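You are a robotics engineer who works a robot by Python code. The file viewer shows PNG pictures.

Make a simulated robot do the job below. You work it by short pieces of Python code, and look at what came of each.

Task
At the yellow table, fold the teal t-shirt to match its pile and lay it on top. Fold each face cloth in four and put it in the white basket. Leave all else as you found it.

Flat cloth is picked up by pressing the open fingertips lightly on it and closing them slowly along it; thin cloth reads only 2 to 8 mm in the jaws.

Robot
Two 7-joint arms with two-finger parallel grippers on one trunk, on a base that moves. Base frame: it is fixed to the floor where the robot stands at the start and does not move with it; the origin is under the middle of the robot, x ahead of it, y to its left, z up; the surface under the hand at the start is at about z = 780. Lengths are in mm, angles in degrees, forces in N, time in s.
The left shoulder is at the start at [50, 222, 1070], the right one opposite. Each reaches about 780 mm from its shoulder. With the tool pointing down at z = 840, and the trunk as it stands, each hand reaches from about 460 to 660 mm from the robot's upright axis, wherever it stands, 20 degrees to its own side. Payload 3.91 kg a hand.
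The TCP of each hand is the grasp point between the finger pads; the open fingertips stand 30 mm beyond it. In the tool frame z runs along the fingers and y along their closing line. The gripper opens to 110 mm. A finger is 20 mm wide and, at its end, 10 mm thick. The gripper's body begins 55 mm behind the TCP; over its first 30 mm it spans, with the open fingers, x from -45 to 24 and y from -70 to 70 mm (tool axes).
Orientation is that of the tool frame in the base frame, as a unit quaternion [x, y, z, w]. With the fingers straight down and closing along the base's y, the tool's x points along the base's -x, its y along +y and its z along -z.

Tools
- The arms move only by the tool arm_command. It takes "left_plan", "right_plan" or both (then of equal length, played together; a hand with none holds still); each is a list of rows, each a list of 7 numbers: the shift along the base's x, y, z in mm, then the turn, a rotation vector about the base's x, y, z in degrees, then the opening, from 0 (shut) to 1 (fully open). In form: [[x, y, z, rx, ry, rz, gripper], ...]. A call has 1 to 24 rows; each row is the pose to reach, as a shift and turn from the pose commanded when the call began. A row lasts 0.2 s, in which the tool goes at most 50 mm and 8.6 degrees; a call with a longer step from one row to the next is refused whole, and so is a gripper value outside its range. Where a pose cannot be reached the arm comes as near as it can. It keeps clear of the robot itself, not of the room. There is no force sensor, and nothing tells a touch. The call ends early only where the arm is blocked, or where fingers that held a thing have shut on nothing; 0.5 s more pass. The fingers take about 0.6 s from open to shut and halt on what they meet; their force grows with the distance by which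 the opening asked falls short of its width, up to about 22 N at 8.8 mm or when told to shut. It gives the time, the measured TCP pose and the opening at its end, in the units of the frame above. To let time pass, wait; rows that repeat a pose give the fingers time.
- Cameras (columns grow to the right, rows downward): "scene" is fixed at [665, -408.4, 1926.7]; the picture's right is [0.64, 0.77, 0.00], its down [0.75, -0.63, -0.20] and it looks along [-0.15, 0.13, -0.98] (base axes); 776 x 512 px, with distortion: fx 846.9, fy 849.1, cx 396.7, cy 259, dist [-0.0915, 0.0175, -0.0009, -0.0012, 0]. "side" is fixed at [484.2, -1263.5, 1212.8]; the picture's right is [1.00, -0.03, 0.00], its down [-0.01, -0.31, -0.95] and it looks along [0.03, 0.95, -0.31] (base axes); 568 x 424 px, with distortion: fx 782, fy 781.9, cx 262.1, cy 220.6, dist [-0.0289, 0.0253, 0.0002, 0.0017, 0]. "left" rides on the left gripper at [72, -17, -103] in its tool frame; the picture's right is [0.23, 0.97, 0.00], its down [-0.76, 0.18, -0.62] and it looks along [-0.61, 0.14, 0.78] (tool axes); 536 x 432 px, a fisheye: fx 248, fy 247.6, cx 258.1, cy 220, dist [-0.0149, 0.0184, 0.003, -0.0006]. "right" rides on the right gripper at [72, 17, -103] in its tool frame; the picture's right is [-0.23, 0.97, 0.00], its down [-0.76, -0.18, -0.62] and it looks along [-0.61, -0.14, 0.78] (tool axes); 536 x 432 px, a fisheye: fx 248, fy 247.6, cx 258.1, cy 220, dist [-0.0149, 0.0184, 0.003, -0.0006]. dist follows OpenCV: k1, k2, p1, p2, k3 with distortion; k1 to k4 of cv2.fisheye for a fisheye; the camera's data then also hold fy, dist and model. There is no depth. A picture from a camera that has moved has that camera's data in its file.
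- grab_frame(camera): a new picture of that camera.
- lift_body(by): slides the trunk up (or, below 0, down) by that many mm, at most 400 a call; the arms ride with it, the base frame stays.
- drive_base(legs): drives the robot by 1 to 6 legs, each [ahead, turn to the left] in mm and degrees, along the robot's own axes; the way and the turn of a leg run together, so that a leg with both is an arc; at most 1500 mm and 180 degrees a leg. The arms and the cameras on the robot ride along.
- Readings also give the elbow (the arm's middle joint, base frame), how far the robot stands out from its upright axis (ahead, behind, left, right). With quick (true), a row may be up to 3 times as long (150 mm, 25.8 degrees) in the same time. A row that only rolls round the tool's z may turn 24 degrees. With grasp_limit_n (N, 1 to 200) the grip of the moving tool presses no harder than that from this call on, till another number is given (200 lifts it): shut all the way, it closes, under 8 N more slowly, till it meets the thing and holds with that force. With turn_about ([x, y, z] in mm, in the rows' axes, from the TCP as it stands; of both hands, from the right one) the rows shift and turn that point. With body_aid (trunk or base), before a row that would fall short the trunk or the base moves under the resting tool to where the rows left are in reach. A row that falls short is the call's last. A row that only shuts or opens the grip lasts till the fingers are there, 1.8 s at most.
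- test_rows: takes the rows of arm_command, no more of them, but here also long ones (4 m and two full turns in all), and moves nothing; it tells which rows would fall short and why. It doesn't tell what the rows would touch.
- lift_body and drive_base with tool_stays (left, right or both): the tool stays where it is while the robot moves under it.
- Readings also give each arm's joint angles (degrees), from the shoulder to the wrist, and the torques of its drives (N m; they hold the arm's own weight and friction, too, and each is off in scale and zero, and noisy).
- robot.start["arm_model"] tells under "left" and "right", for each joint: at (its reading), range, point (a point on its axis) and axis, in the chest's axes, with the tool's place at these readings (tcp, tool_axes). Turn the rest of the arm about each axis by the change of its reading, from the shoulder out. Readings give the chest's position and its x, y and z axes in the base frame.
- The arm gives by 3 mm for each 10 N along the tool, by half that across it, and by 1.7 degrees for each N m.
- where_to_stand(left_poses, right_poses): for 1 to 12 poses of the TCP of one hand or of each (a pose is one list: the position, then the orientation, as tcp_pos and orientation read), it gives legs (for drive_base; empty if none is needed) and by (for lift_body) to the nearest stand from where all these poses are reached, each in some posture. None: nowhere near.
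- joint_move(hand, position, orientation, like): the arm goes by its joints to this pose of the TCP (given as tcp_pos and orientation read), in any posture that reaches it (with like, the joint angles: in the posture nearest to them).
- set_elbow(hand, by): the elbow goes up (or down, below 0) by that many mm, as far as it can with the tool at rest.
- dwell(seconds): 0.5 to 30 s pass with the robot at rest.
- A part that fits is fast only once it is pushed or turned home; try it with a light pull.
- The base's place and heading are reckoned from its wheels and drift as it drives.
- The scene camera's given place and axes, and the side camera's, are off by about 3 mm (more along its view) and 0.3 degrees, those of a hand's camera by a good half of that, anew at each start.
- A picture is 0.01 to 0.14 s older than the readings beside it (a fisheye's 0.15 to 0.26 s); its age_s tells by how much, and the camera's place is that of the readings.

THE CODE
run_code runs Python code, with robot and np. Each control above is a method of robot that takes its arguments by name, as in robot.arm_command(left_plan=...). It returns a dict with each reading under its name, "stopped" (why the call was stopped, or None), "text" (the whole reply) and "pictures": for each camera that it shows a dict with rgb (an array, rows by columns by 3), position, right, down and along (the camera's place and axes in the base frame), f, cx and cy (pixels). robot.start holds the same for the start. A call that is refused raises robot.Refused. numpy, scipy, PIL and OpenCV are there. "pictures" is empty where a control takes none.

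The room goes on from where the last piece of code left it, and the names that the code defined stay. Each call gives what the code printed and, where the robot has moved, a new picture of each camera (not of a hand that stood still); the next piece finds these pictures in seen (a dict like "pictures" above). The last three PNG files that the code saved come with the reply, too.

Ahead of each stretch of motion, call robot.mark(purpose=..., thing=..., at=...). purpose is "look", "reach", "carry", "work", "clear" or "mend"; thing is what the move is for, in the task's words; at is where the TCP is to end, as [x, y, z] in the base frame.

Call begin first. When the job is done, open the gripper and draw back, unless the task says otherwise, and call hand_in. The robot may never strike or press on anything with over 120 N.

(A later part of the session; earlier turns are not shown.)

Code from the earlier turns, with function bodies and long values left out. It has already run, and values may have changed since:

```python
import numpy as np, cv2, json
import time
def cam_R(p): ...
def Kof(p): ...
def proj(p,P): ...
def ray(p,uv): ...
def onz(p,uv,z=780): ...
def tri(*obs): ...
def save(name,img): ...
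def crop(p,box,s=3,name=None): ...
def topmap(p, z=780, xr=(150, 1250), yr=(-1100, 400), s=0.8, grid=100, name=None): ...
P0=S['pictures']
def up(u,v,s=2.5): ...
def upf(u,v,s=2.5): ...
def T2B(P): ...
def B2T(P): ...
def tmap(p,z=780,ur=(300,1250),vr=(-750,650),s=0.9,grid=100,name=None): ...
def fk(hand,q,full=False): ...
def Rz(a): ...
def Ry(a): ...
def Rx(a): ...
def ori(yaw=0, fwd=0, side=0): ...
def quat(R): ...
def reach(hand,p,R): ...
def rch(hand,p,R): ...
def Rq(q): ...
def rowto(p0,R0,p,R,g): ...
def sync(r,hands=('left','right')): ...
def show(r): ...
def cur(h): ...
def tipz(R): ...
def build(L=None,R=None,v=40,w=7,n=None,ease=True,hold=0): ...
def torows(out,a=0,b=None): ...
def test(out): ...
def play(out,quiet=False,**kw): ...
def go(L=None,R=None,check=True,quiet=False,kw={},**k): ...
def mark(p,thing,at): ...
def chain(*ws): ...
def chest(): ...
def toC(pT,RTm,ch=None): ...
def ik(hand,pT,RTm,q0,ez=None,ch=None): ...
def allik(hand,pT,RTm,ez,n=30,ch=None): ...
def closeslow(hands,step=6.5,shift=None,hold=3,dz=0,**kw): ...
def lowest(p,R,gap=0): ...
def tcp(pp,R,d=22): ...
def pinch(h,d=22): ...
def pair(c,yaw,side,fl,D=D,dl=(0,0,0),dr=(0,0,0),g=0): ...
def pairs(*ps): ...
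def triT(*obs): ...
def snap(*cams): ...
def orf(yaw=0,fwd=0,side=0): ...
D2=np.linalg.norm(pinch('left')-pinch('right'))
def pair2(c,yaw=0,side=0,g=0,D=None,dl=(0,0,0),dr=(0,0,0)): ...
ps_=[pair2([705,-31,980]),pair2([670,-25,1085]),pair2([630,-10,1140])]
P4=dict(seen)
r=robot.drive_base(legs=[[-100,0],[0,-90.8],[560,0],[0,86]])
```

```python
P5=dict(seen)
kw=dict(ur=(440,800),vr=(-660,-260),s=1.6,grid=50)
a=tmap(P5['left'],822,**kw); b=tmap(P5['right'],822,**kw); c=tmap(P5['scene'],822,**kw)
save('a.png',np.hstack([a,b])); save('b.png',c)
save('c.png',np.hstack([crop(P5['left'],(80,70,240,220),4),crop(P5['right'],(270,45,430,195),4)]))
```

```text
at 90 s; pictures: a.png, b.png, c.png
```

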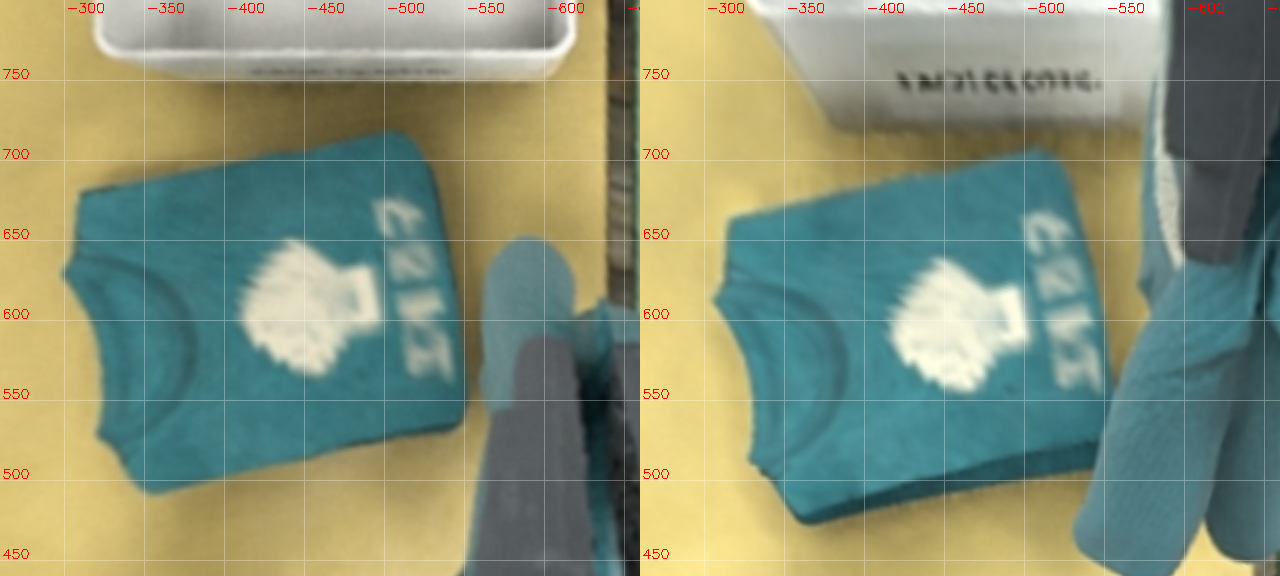

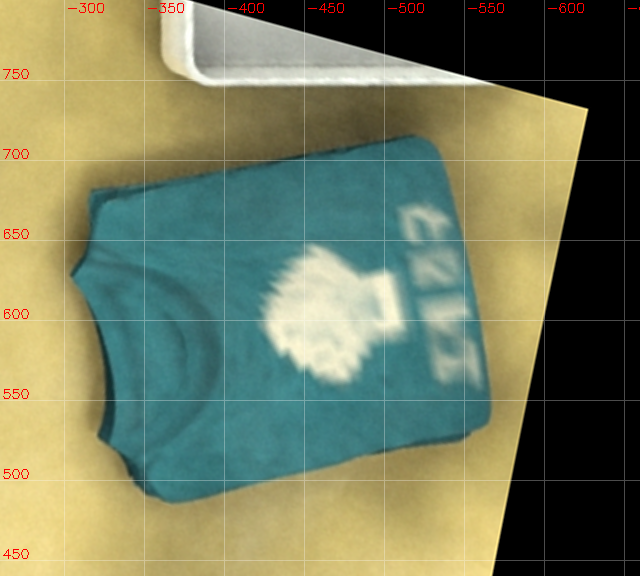

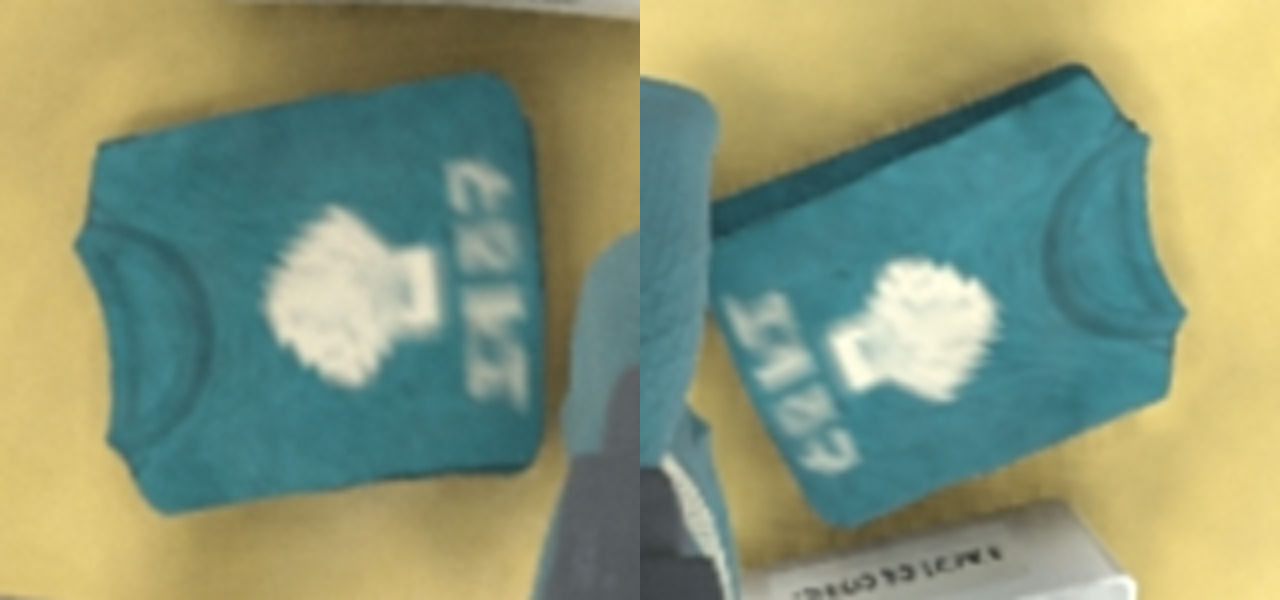

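```python
def cl(x,y): return (80+(x+.5)/4-.5,70+(y+.5)/4-.5)
def cr(x,y): return (270+(x-640+.5)/4-.5,45+(y+.5)/4-.5)
for nm,a,b in (('tip far',(73,245),(1186,313)),('tip near',(107,440),(1148,135)),('shell far',(335,204),(948,401)),('shell near',(345,388),(915,258)),('shell top',(262,305),(999,310)),('base far',(436,246),(855,392)),('base near',(441,330),(829,328)),('shoulder far',(99,146),(1167,396))):
    print(nm,triT((P5['left'],cl(*a)),(P5['right'],cr(*b))))
kw=dict(ur=(440,800),vr=(-660,-260),s=1.6,grid=50)
a=tmap(P5['left'],808,**kw); b=tmap(P5['right'],808,**kw)
save('a.png',np.hstack([a,b]))
```

```text
tip far (array([ 627.5, -287.3,  798.2]), [[1.5, 0.1], [1.4, 0.2]])
tip near (array([ 521.5, -309.2,  795.2]), [[1.5, 0.0], [1.7, 0.2]])
shell far (array([ 651.6, -438.9,  803.9]), [[1.2, 0.2], [1.1, -0.0]])
shell near (array([ 561.9, -450.9,  809.1]), [[0.2, 0.1], [0.3, -0.0]])
shell top (array([ 600.3, -406.8,  808.6]), [[1.5, 0.1], [1.5, 0.0]])
base far (array([ 634.1, -490.2,  802.6]), [[0.6, 0.1], [0.6, -0.1]])
base near (array([ 593.5, -497.3,  803. ]), [[0.9, 0.2], [0.9, -0.1]])
shoulder far (array([ 680. , -299.3,  798.9]), [[1.0, 0.1], [0.9, 0.1]])
at 90 s; pictures: a.png
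```

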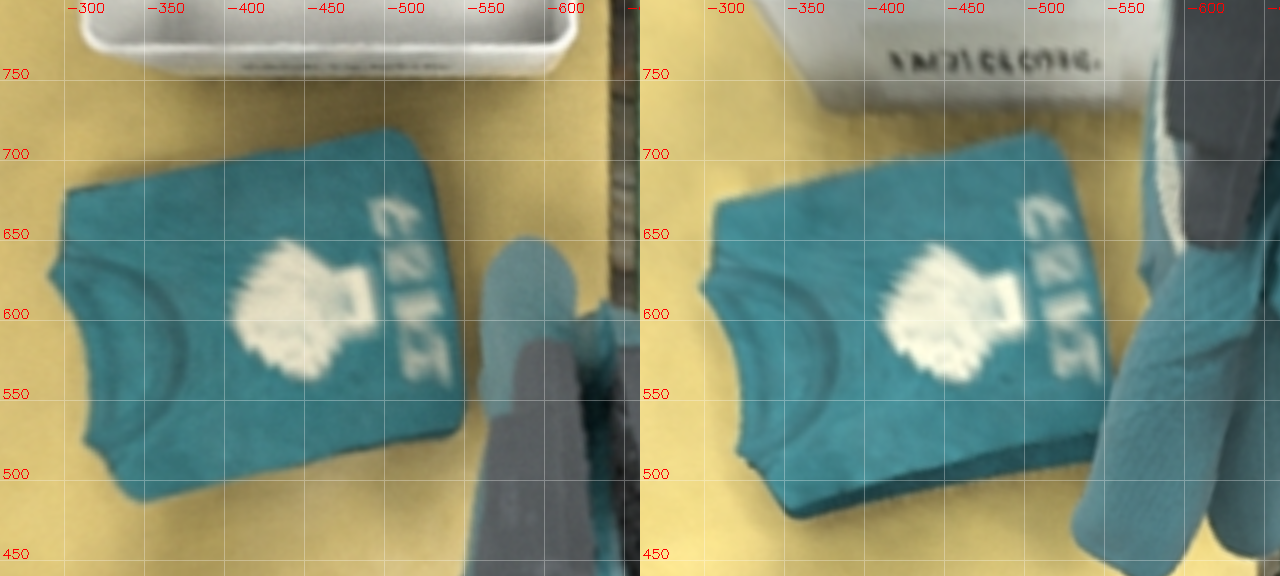

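```python
ZP=812; YW=11.7
def onpile(s,h,side,g=0,D=None,lat=0):
    ax=Rz(YW)@np.array([0,-1.,0]); c=np.array([574,-305,ZP+h])+ax*s+Rz(YW)@np.array([lat,0,0]); return pair2(c,YW,side,g,D or D2+2)
app=[pair2([560,-450,1135],5,20,D=D2+1),onpile(-15,300,38),onpile(-38,250,40)]
lay=[onpile(-20,222,40),onpile(50,186,38),onpile(125,120,36),onpile(182,66,35)]
fin=[onpile(226,24,35)]
test(build(*pairs(*(app+lay+fin))))
print(lowest(*fin[0][0][:2],24),lowest(*fin[0][1][:2],24))
```

```text
20 rows: every row is in reach
[np.float64(814.7), np.float64(845.4), np.float64(916.0)] [np.float64(815.8), np.float64(855.6), np.float64(894.7)]
at 91 s; pictures: scene, side
```

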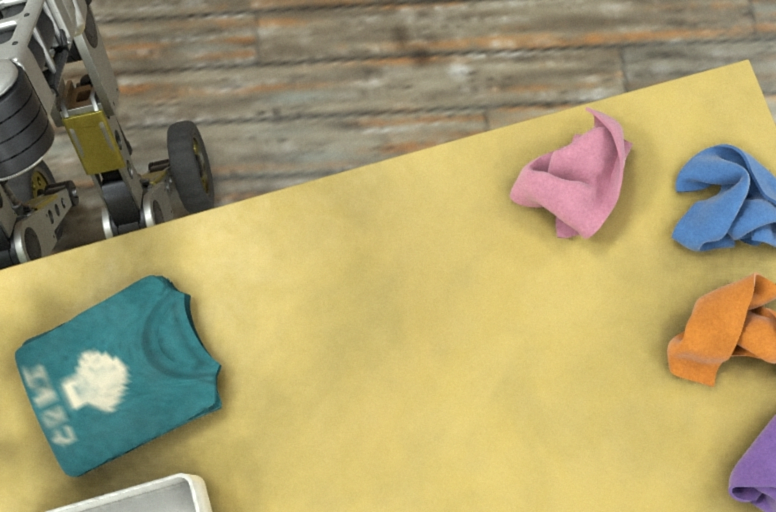

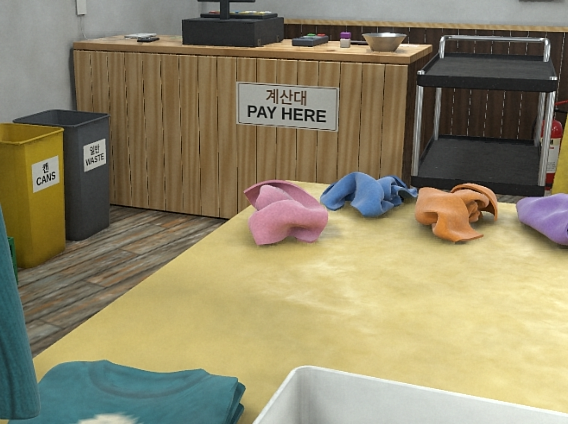

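```python
mark('carry','teal t-shirt',fin[0][1][0])
r=go(*pairs(*app),v=26)
```

```text
16 rows: every row is in reach
t=95.0 stopped=None
left: T[ 647.2 -264.6 1077.4] err[-0.5  0.2 -0.7] z[ 0.16  0.66 -0.73] y[ 0.15 -0.75 -0.64] gap 6.4 q[131.7, 32.8, -126.6, 85.8, -92.7, 104.2, 45.7] elb[ 395. -206. 1239.] tq[13.64, -3.39, 5.27, -2.8, -0.69, 0.63, -0.11]
right: T[ 480.8 -299.5 1078.6] err[-0.5  0.2 -0.1] z[ 0.01  0.65 -0.76] y[-0.16  0.75  0.64] gap 6.7 q[109.4, -15.5, -81.9, 68.9, 111.0, -58.7, 73.7] elb[ 429. -703. 1172.] tq[11.33, 3.3, 5.85, -1.52, 0.19, 0.67, -0.07]
base T[ 121.  -558.4] hd -3.3 chest z 1075.6
at 95 s; pictures: scene, right, left, side
```

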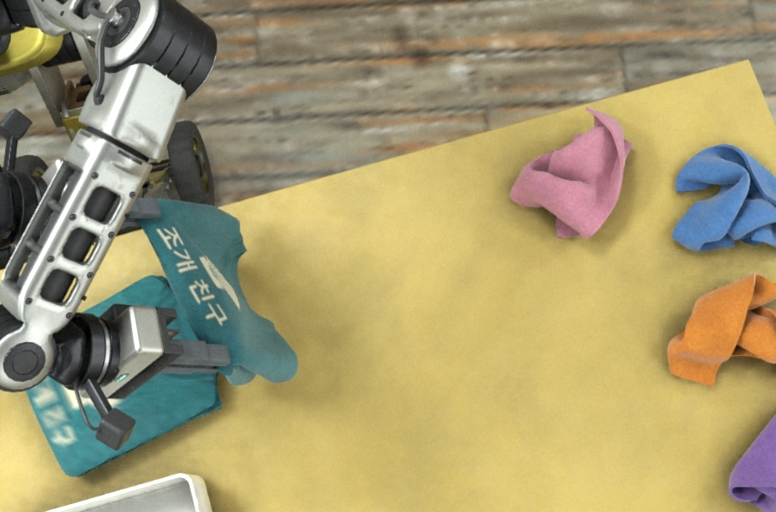

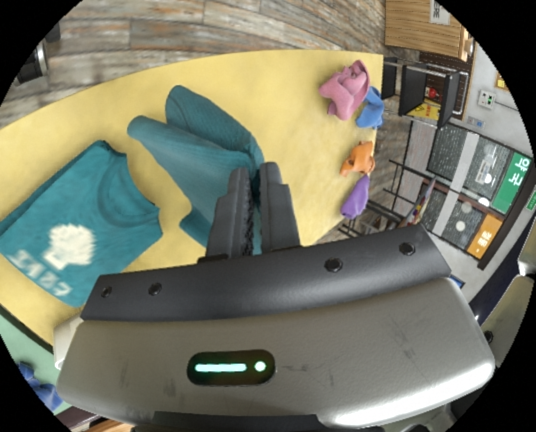

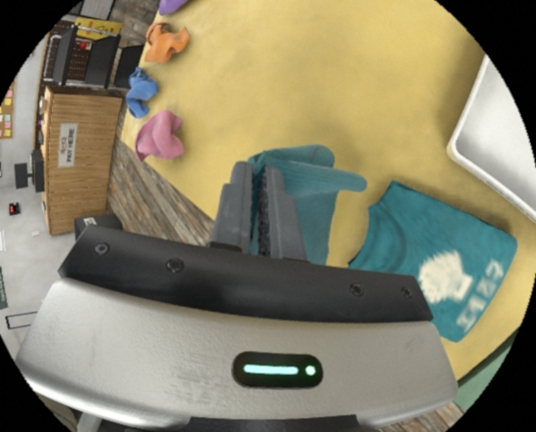

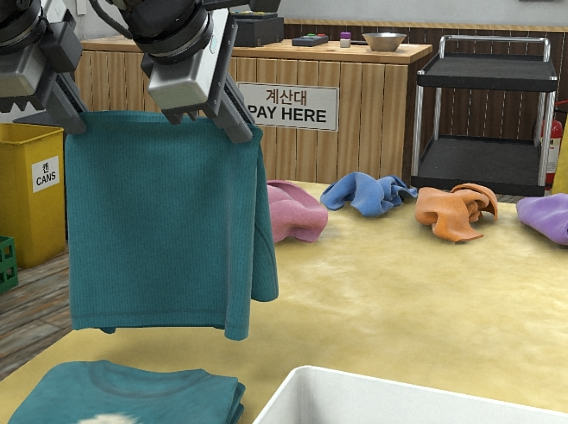

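```python
P6=dict(seen)
print('hem far',triT((P6['left'],(365,185)),(P6['right'],(181,225))), triT((P6['scene'],(238,381)),(P6['side'],(236,338))))
print('hem near',triT((P6['right'],(129,128)),(P6['side'],(75,328))))
print('collar far corner',triT((P6['scene'],(293,372)),(P6['side'],(272,300))))
print('collar tip near',triT((P6['scene'],(246,249)),(P6['side'],(110,333))))
print('pile tip far',triT((P6['left'],(369,208)),(P6['right'],(158,209))),triT((P6['scene'],(220,365)),(P6['side'],(202,369))))
print('pile shell far',triT((P6['left'],(455,251)),(P6['right'],(82,264))))
save('a.png',np.hstack([crop(P6['left'],(230,130,420,290),3.5),crop(P6['right'],(80,75,270,235),3.5)]))
crop(P6['scene'],(120,180,320,420),4,'b.png');
```

```text
hem far (array([ 652.9, -272.7,  833. ]), [[0.7, 0.3], [0.6, -0.3]]) (array([ 653.5, -284.7,  843.4]), [[-1.6, -2.2], [3.3, 0.5]])
hem near (array([ 469.3, -308.7,  834.6]), [[-2.6, -1.3], [3.3, -1.4]])
collar far corner (array([ 664.6, -212.1,  859.1]), [[-1.1, -1.5], [2.1, 0.3]])
collar tip near (array([ 473.3, -240.4,  794.5]), [[-3.9, -4.3], [6.6, 1.4]])
pile tip far (array([ 622.6, -293.2,  803.5]), [[1.5, 0.7], [1.3, -0.8]]) (array([ 623.8, -307.4,  812.4]), [[-1.4, -1.9], [2.9, 0.5]])
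pile shell far (array([ 645.4, -448. ,  801.3]), [[4.1, 3.1], [3.4, -3.2]])
at 95 s; pictures: a.png, b.png
```

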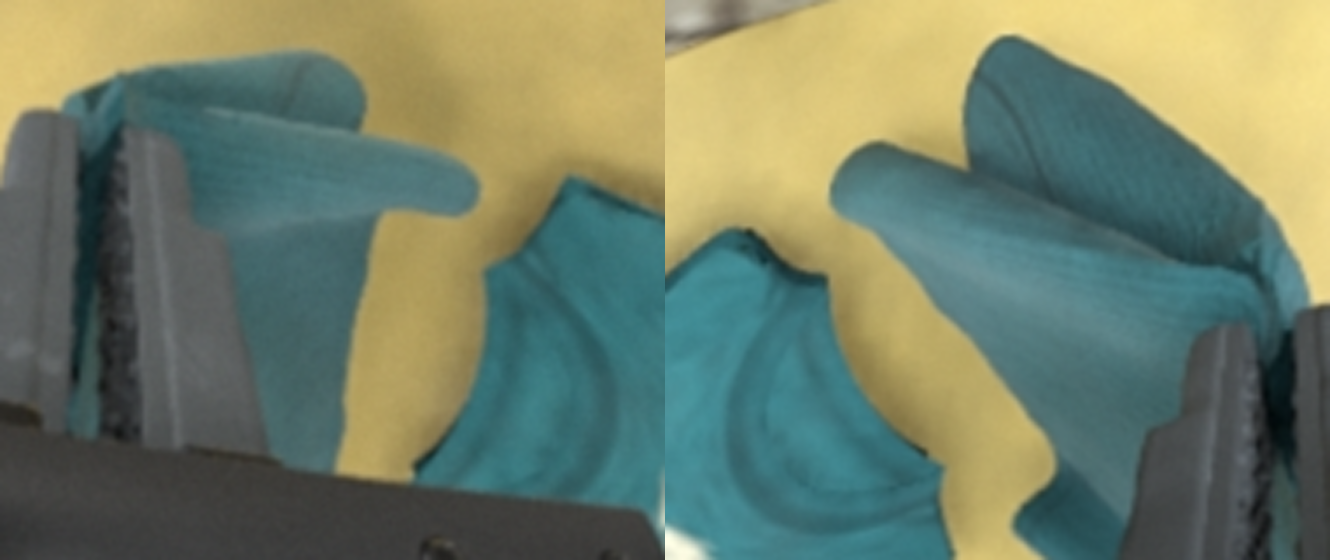

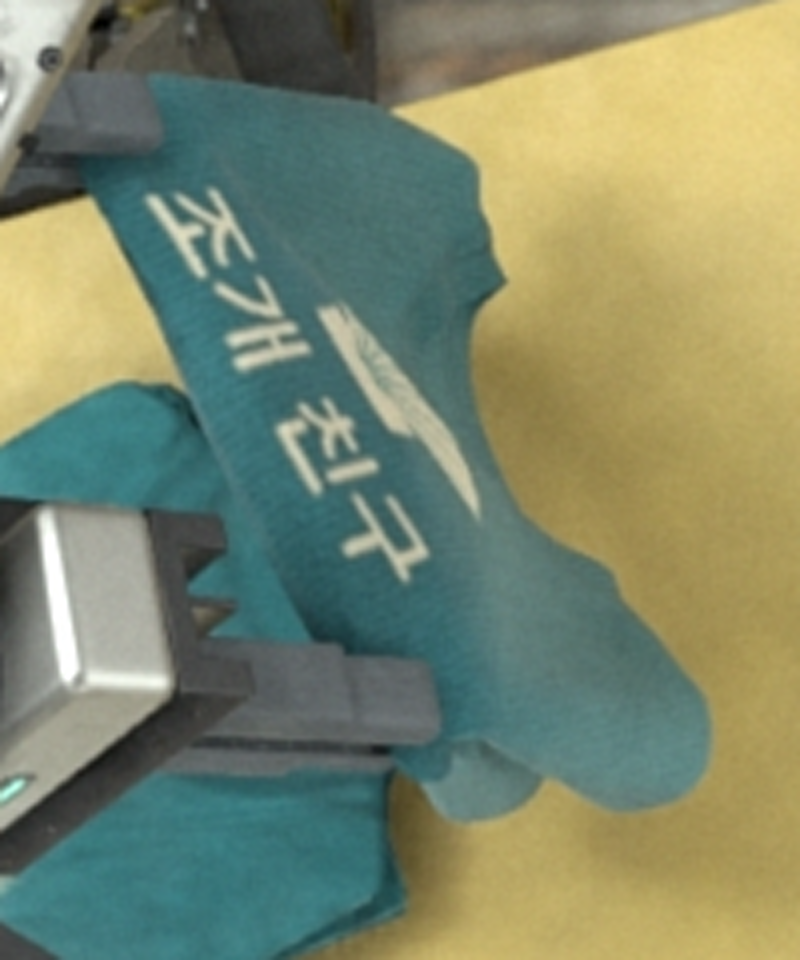

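```python
lay=[onpile(-30,215,40),onpile(10,203,40),onpile(65,175,38),onpile(130,118,36),onpile(188,62,35)]
mark('carry','teal t-shirt',fin[0][1][0])
r=go(*pairs(*lay),v=17)
tmap(snap('scene')[0],825,ur=(440,800),vr=(-660,-230),s=2,grid=50,name='a.png');
```

```text
20 rows: every row is in reach
t=99.5 stopped=None
left: T[ 692.7 -484.1  891.7] err[-0.5  0.6  0.5] z[ 0.18  0.6  -0.78] y[ 0.17 -0.8  -0.58] gap 6.4 q[102.3, -3.2, -123.4, 54.1, -89.4, 95.4, 61.8] elb[ 475. -392. 1122.] tq[15.97, -0.12, 3.74, -2.56, -0.6, 0.54, -0.11]
right: T[ 526.7 -519.4  893. ] err[-0.1  0.1  1.2] z[ 0.02  0.59 -0.81] y[-0.16  0.8   0.57] gap 6.7 q[93.5, 23.6, -98.3, 103.1, 101.0, -47.7, 62.5] elb[ 433. -902. 1084.] tq[12.27, -0.14, 5.98, -0.52, 0.12, 0.56, -0.06]
base T[ 121.  -558.4] hd -3.3 chest z 1069.3
at 99 s; pictures: scene, right, left, side, a.png
```

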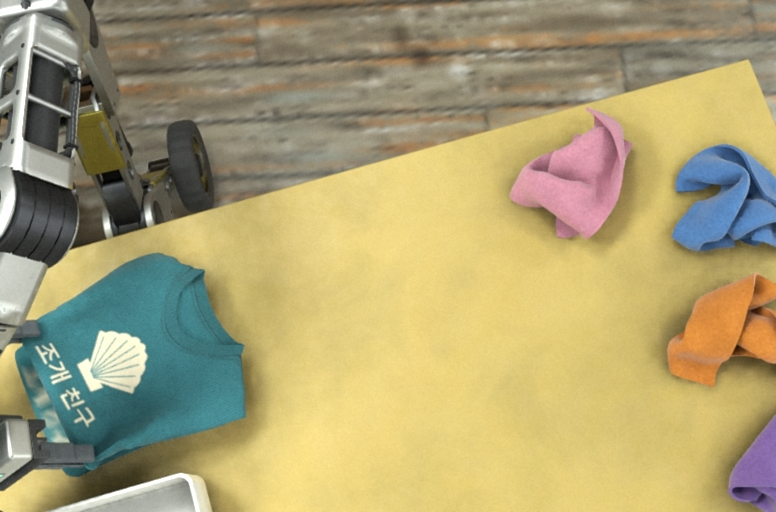

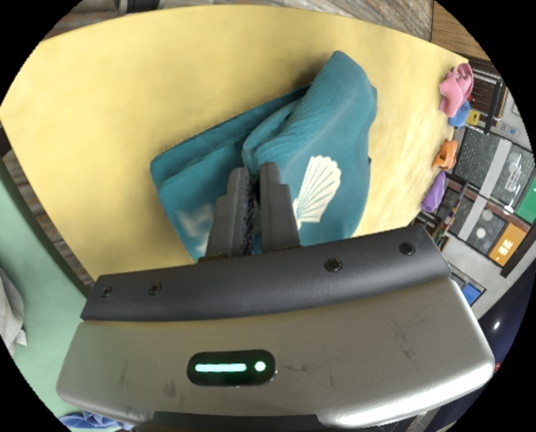

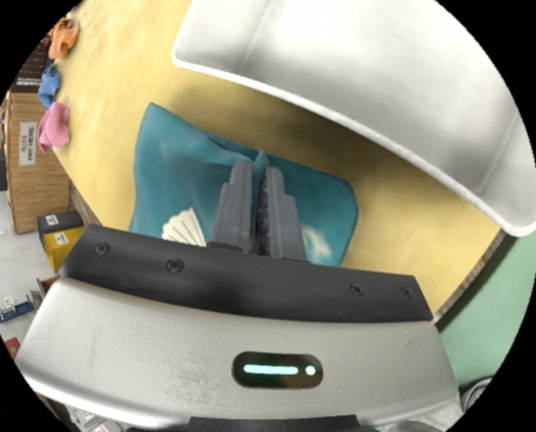

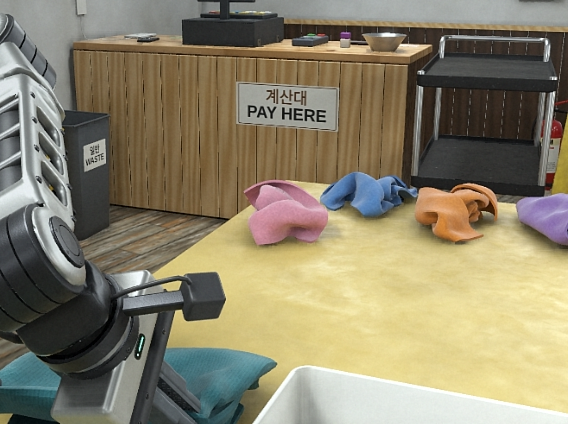

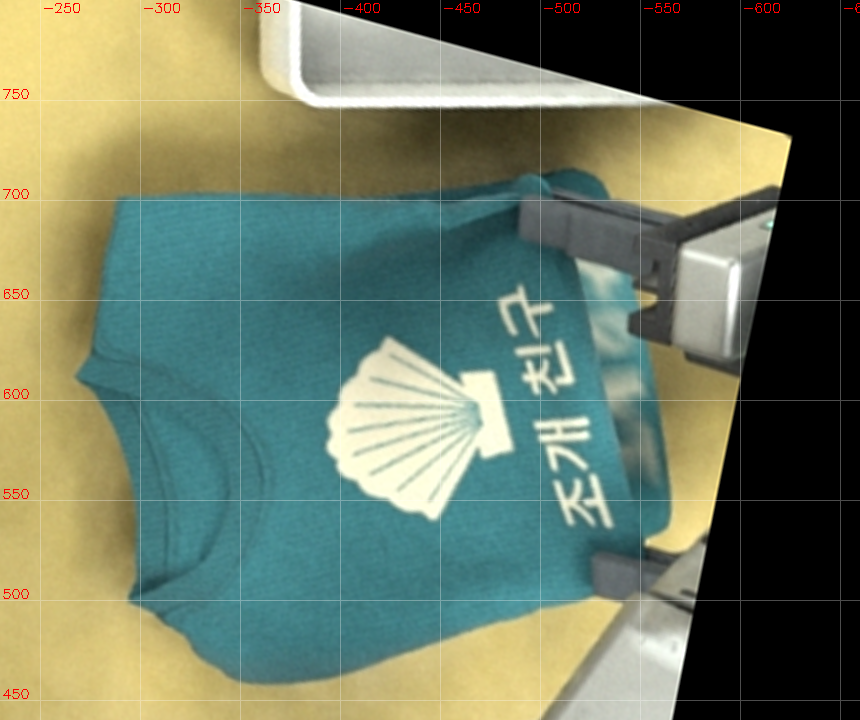

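```python
P7=dict(seen)
crop(P7['right'],(130,30,400,270),4,'a.png');
crop(P7['left'],(110,80,380,280),4,'b.png');
crop(P7['side'],(0,320,320,424),4,'c.png');
print('far shoulder',triT((P7['scene'],(245,416)),(P7['side'],(277,363))),triT((P7['left'],(151,103)),(P7['side'],(277,363))))
```

```text
far shoulder (array([ 699.3, -289.3,  825.9]), [[-0.7, -1.0], [1.6, 0.2]]) (array([ 700.9, -291.2,  831.9]), [[3.1, 2.3], [2.4, -3.8]])
at 99 s; pictures: a.png, b.png, c.png
```

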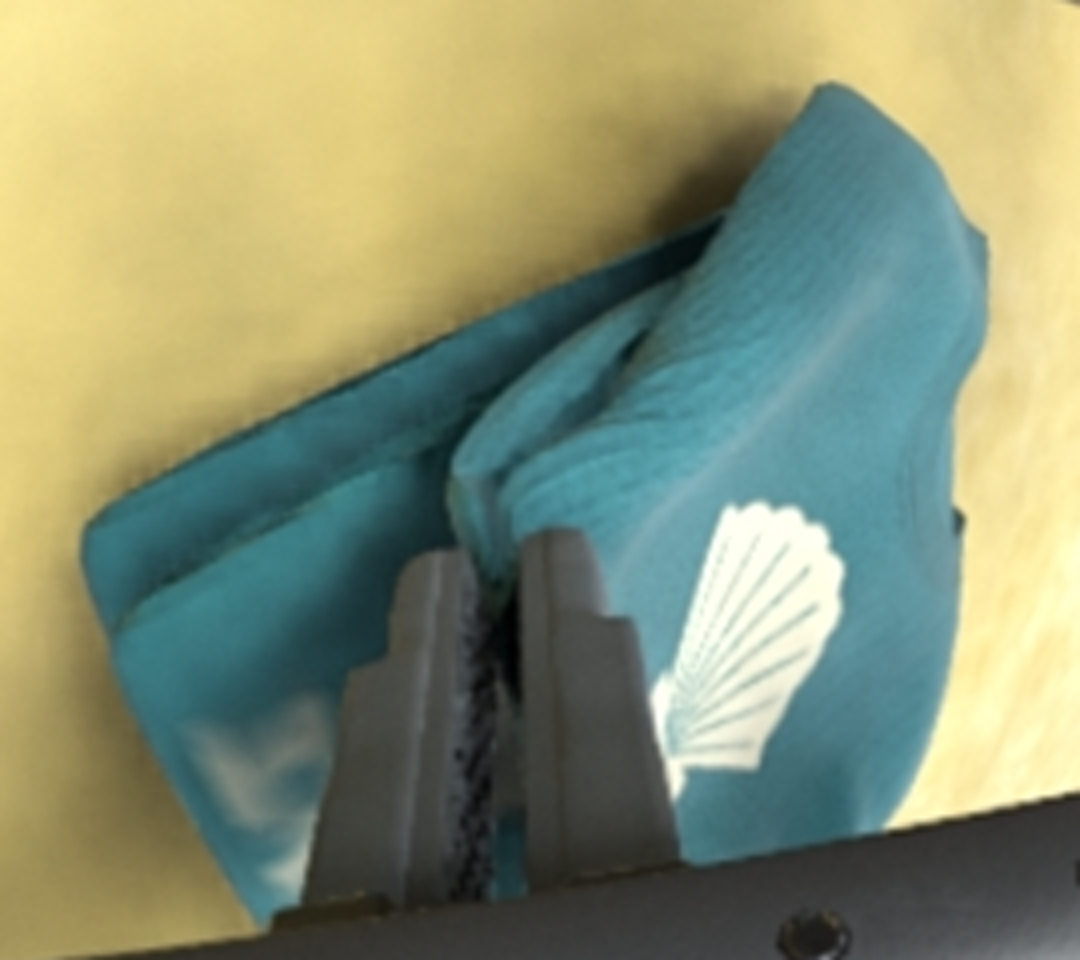

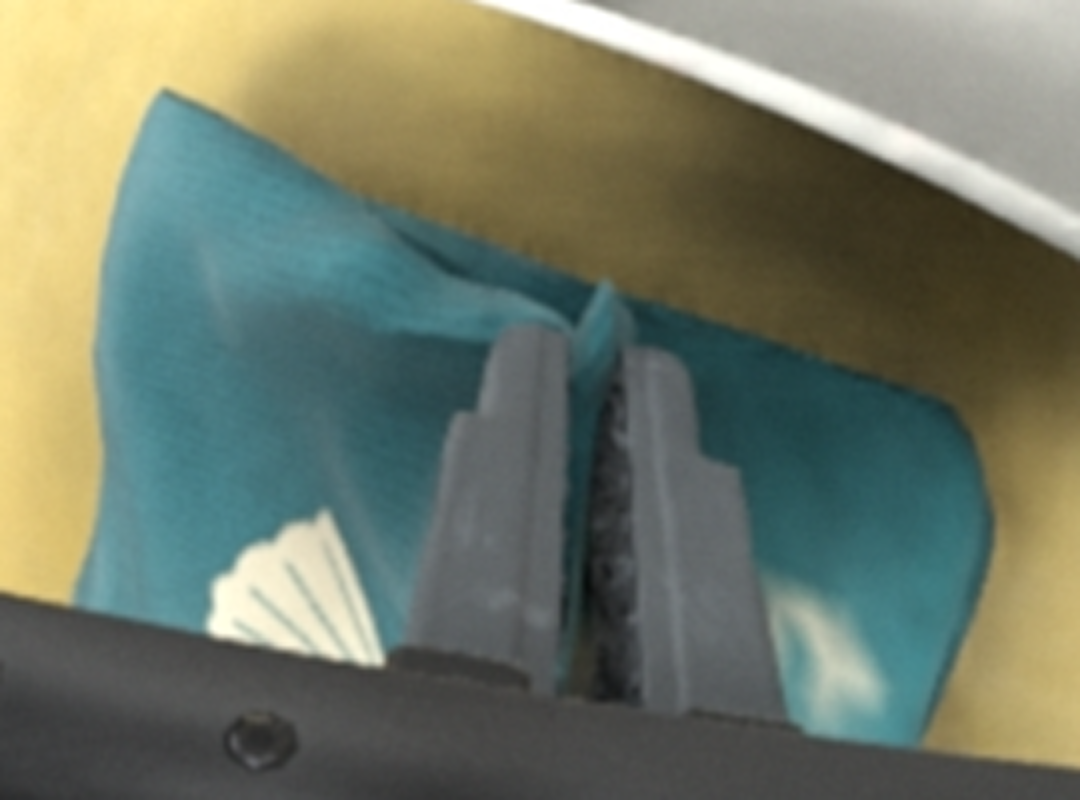

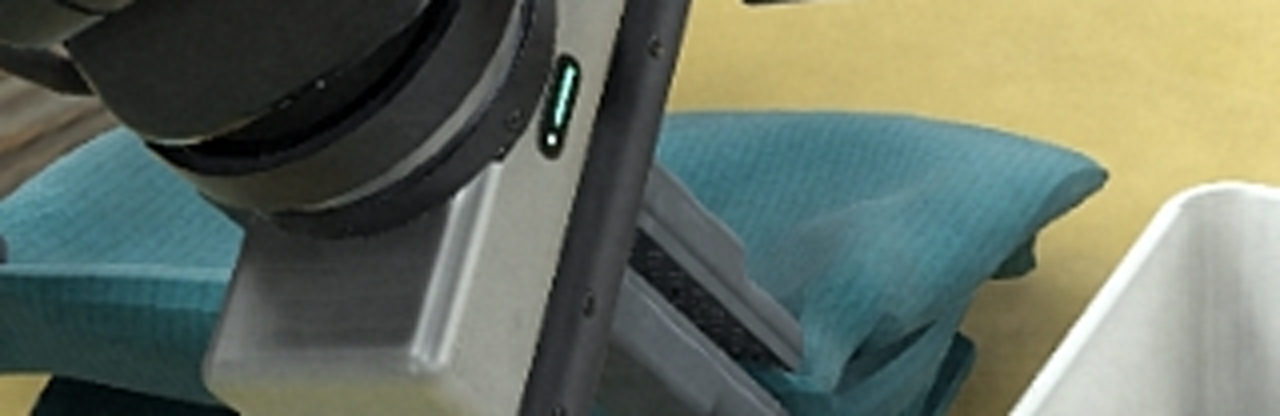

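```python
fin=[onpile(215,42,35,lat=4),onpile(233,25,35,lat=6)]
mark('carry','teal t-shirt',fin[-1][1][0])
r=go(*pairs(*fin),v=11)
pl,pr,ps=snap('left','right','scene')
a=tmap(ps,830,ur=(440,760),vr=(-620,-250),s=1.7,grid=50); b=tmap(P5['scene'],812,ur=(440,760),vr=(-620,-250),s=1.7,grid=50)
save('a.png',np.hstack([a,b]))
```

```text
7 rows: every row is in reach
t=101.4 stopped=None
left: T[ 707.6 -526.8  855.8] err[-0.6  0.7  1.6] z[ 0.18  0.6  -0.78] y[ 0.17 -0.8  -0.58] gap 7.5 q[91.4, -17.0, -125.2, 27.8, -91.2, 94.9, 52.8] elb[ 459. -460. 1065.] tq[14.54, -1.67, 2.29, -2.25, -0.09, -0.04, -0.05]
right: T[ 541.2 -561.7  856.3] err[-0.6  0.7  1.5] z[ 0.02  0.59 -0.81] y[-0.17  0.8   0.58] gap 7.5 q[88.2, 29.9, -99.1, 102.2, 101.1, -46.9, 53.4] elb[ 419. -932. 1058.] tq[11.27, 0.95, 4.97, 0.17, 0.02, 0.04, -0.07]
base T[ 121.  -558.4] hd -3.3 chest z 1069.6
at 101 s; pictures: scene, right, left, side, a.png
```

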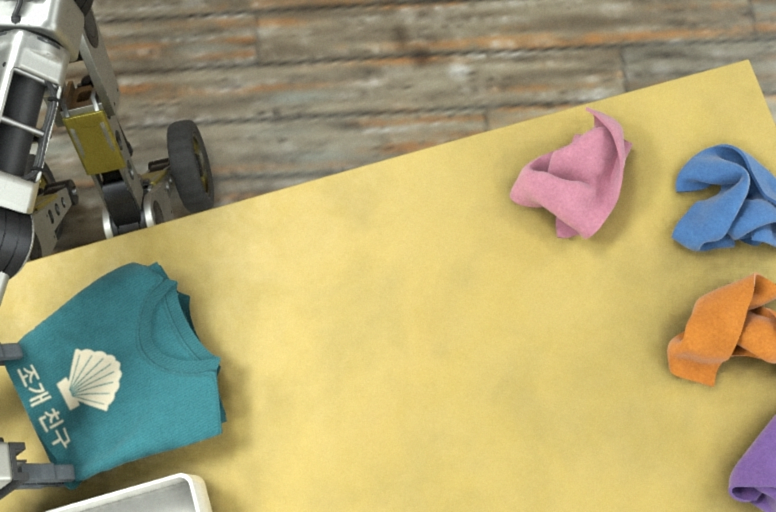

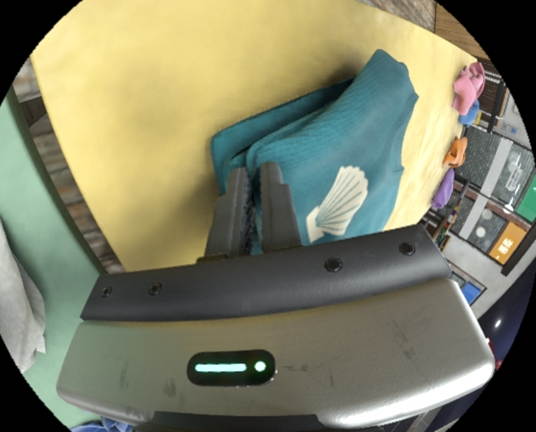

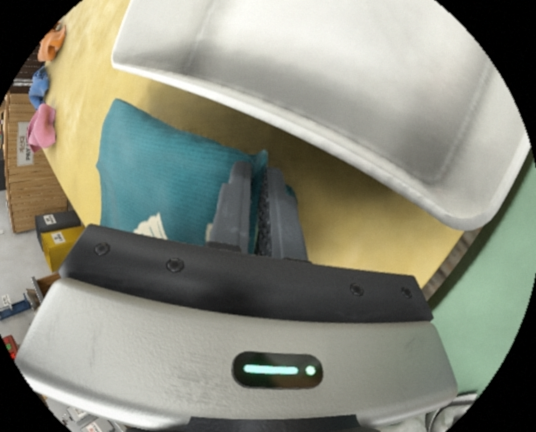

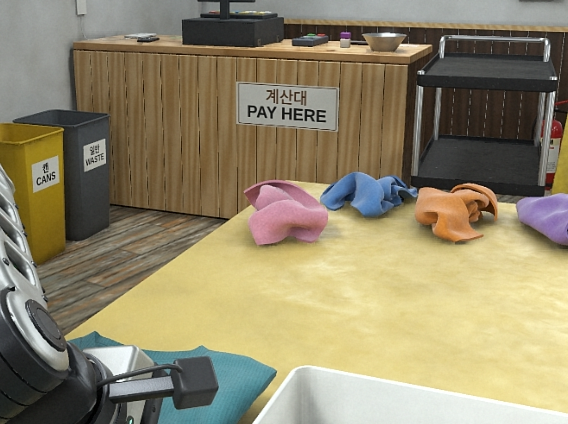

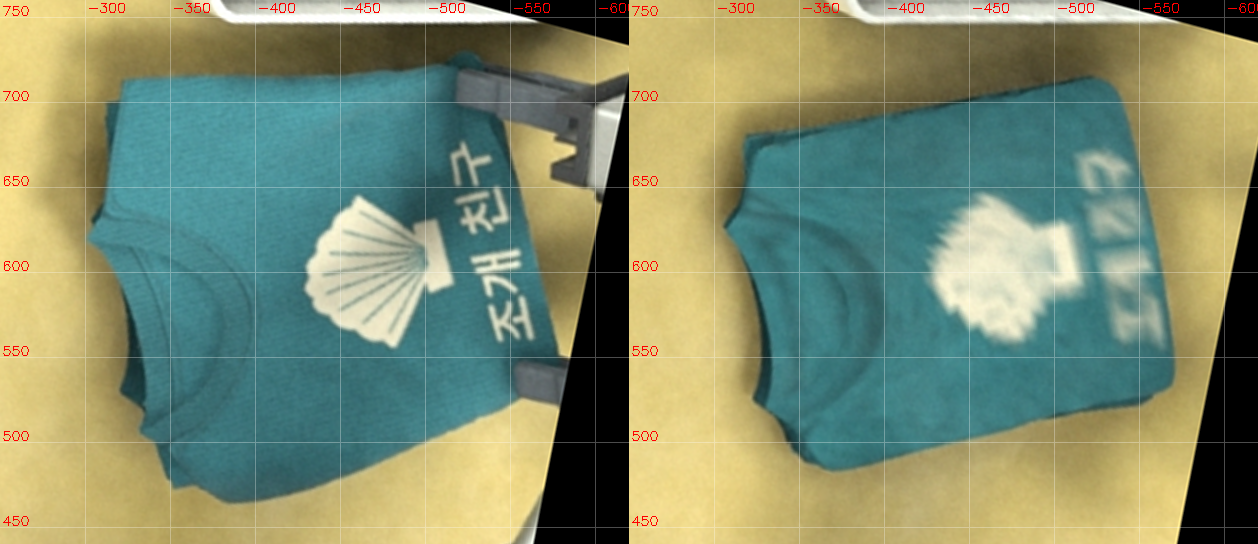

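```python
t0=time.time()
mark('clear','teal t-shirt',[560,-620,930])
r=go(*pairs(onpile(232,31,33,g=23,lat=6)),n=1,quiet=True)
a=onpile(250,56,25,g=23,lat=6); b=onpile(250,100,12,g=30,lat=6)
r=go(*pairs(a,b),v=18)
pl,pr,ps=snap('left','right','scene')
a=tmap(ps,835,ur=(440,760),vr=(-620,-250),s=1.7,grid=50); b=tmap(P5['scene'],812,ur=(440,760),vr=(-620,-250),s=1.7,grid=50)
save('a.png',np.hstack([a,b])); print(time.time()-t0)
```

```text
1 rows: every row is in reach
6 rows: every row is in reach
t=103.8 stopped=None
left: T[ 710.  -536.2  933. ] err[-0.   0.4  0.4] z[ 0.25  0.26 -0.93] y[ 0.2  -0.96 -0.21] gap 29.3 q[104.2, 2.0, -109.3, 55.2, -88.1, 86.9, 64.5] elb[ 475. -367. 1137.] tq[17.02, -0.62, 4.99, -2.22, -0.36, 0.43, -0.16]
right: T[ 543.6 -570.9  933.4] err[0.  0.3 0.1] z[ 0.09  0.23 -0.97] y[-0.19  0.96  0.21] gap 30.4 q[106.2, 20.1, -100.0, 99.9, 102.6, -69.0, 64.0] elb[ 430. -885. 1146.] tq[12.33, 0.93, 6.02, -1.0, 0.01, 0.41, -0.09]
base T[ 121.  -558.4] hd -3.3 chest z 1069.7
37.35490584373474
at 104 s; pictures: scene, right, left, side, a.png
```

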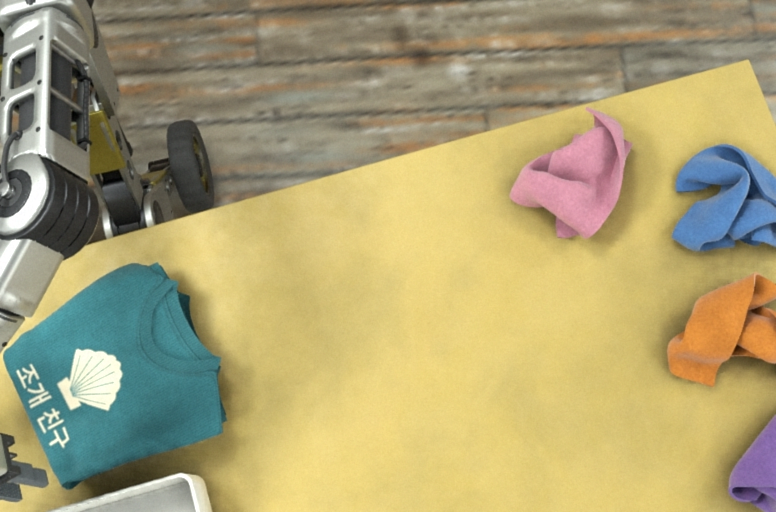

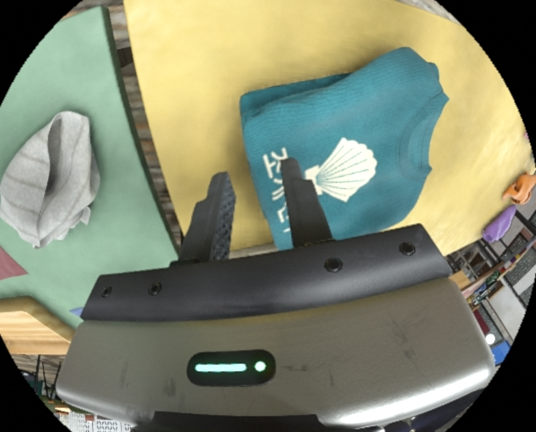

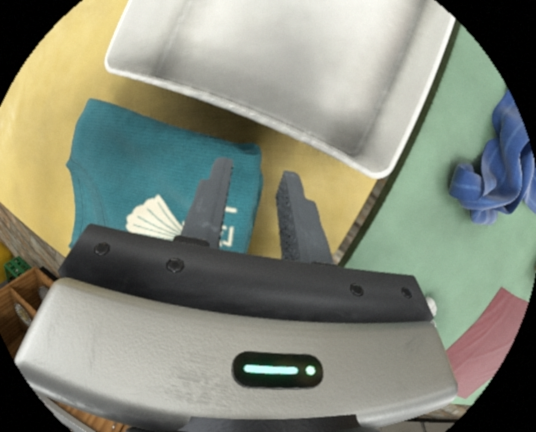

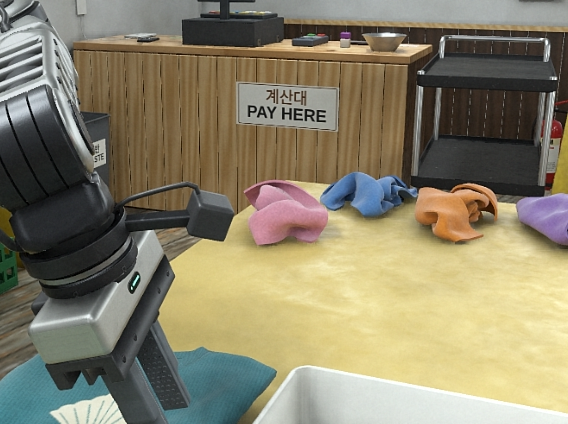

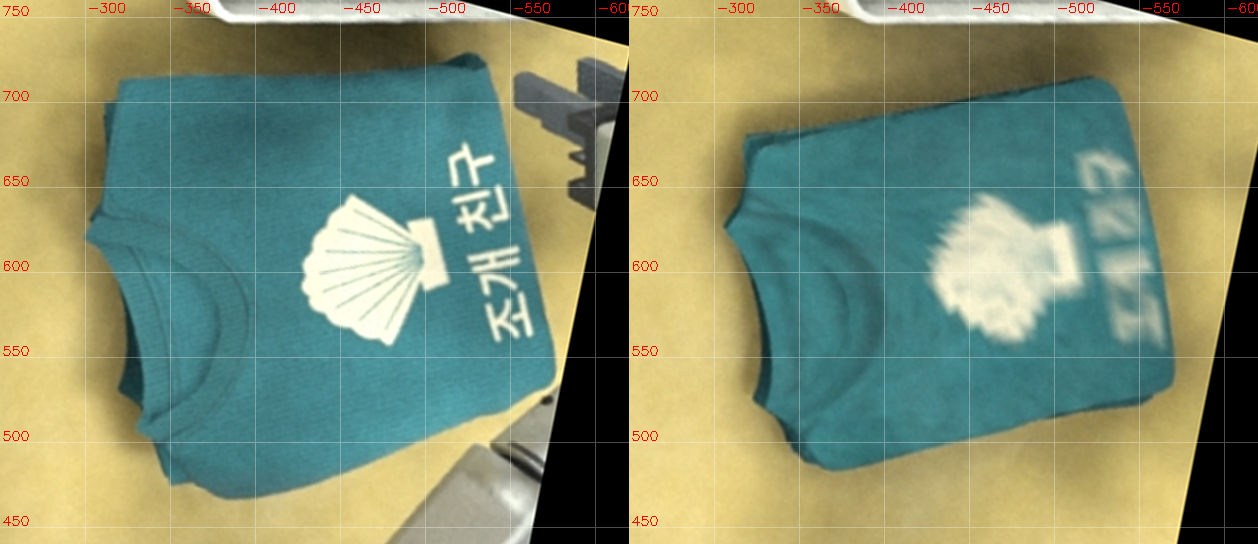

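```python
P8=dict(seen)
Rt=ori(282,0,0)
mark('mend','teal t-shirt',[674,-318,860])
r=go(L=[([690,-430,935],ori(237,-5,0),32),([674,-322,905],Rt,32)],v=35)
pl,ps,pd=snap('left','scene','side')
tmap(pl,843,ur=(540,760),vr=(-420,-250),s=3.5,grid=20,name='a.png');
```

```text
16 rows: every row is in reach
t=107.5 stopped=None
left: T[ 673.3 -321.7  905. ] err[-0.7  0.3  0. ] z[-0. -0. -1.] y[ 0.98  0.21 -0.  ] gap 32.2 q[103.7, 41.2, -108.0, 74.9, -77.7, 84.3, 136.9] elb[ 427. -174. 1120.] tq[15.56, -1.64, 6.47, -0.57, 0.07, 0.32, -0.14]
right: T[ 543.6 -571.1  933.2] err[-0.   0.1 -0.1] z[ 0.09  0.23 -0.97] y[-0.19  0.96  0.21] gap 30.4 q[106.1, 20.1, -100.0, 99.9, 102.6, -69.0, 64.0] elb[ 429. -885. 1146.] tq[12.86, 0.4, 5.92, -1.53, 0.03, 0.3, -0.06]
base T[ 121.  -558.4] hd -3.3 chest z 1069.7
at 107 s; pictures: scene, left, side, a.png
```

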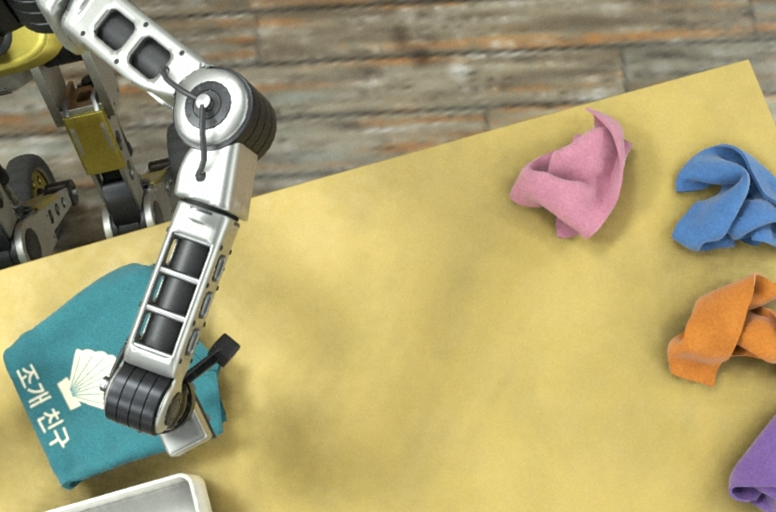

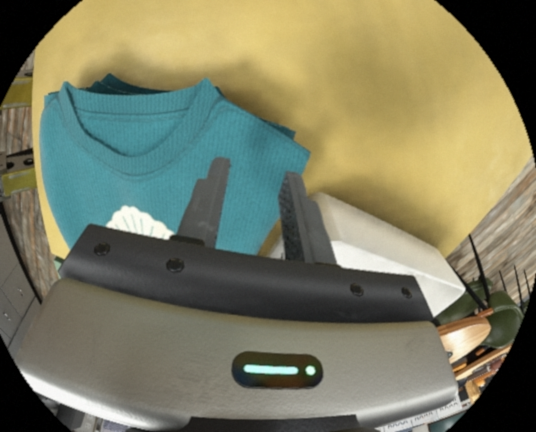

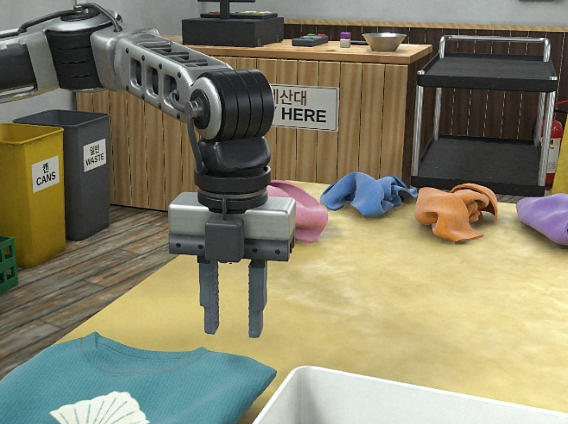

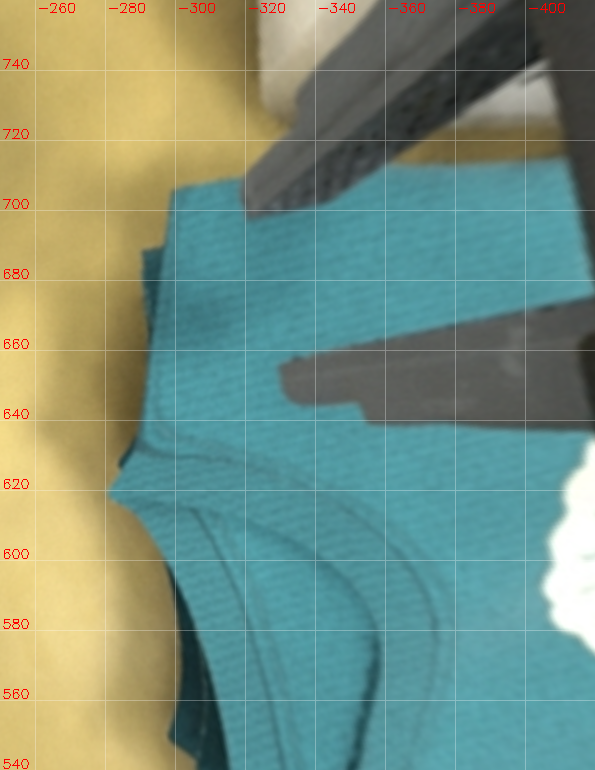

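```python
mark('mend','teal t-shirt',[670,-312,856])
r=go(L=[([670,-312,875],Rt,32),([670,-312,856],Rt,32)],v=13)
r=closeslow(['left'],hold=0)
r=go(L=[([670,-316,900],ori(282,0,-5),0)],v=15)
```

```text
6 rows: every row is in reach
t=109.0 stopped=None
left: T[ 670.2 -311.8  858.7] err[0.2 0.2 2.7] z[ 0.  0. -1.] y[0.98 0.21 0.  ] gap 32.2 q[100.1, 42.4, -111.1, 75.8, -79.1, 78.2, 136.2] elb[ 426. -169. 1104.] tq[12.29, -1.76, 5.18, -0.33, 0.06, 0.18, -0.12]
right: T[ 543.2 -571.   933.3] err[-0.4  0.2 -0. ] z[ 0.09  0.23 -0.97] y[-0.19  0.96  0.21] gap 30.4 q[106.1, 20.1, -100.0, 100.0, 102.6, -68.9, 64.0] elb[ 429. -885. 1146.] tq[12.43, 0.6, 5.94, -1.37, 0.02, 0.33, -0.05]
base T[ 121.  -558.4] hd -3.3 chest z 1070.2
t=114.9 stopped=None
left: T[ 670.2 -312.2  858.8] err[ 0.2 -0.2  2.8] z[ 0. -0. -1.] y[0.98 0.21 0.  ] gap 5.8 q[100.1, 42.5, -111.0, 76.0, -79.2, 78.0, 136.3] elb[ 425. -168. 1104.] tq[11.96, -1.66, 4.53, -0.65, 0.05, 0.16, -0.13]
right: T[ 543.2 -571.1  933.4] err[-0.5  0.1  0.1] z[ 0.09  0.23 -0.97] y[-0.19  0.96  0.21] gap 30.4 q[106.1, 20.1, -100.0, 100.0, 102.6, -68.9, 64.0] elb[ 429. -885. 1146.] tq[12.78, 0.52, 6.01, -1.47, 0.03, 0.3, -0.07]
base T[ 121.  -558.4] hd -3.3 chest z 1070.1
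5 rows: every row is in reach
t=116.3 stopped=None
left: T[ 670.2 -315.8  900.7] err[0.2 0.2 0.7] z[-0.09 -0.02 -1.  ] y[ 0.97  0.21 -0.09] gap 5.5 q[102.9, 39.8, -108.8, 70.1, -73.7, 87.4, 133.1] elb[ 432. -180. 1117.] tq[15.03, -2.3, 5.9, -1.13, 0.11, 0.45, -0.14]
right: T[ 543.6 -571.   933.3] err[-0.   0.2 -0. ] z[ 0.09  0.23 -0.97] y[-0.19  0.96  0.21] gap 30.4 q[106.1, 20.1, -100.0, 100.0, 102.6, -68.9, 64.0] elb[ 429. -885. 1146.] tq[12.73, 0.57, 6.1, -1.45, 0.01, 0.3, -0.06]
base T[ 121.  -558.4] hd -3.3 chest z 1070.0
at 116 s; pictures: scene, left, side
```

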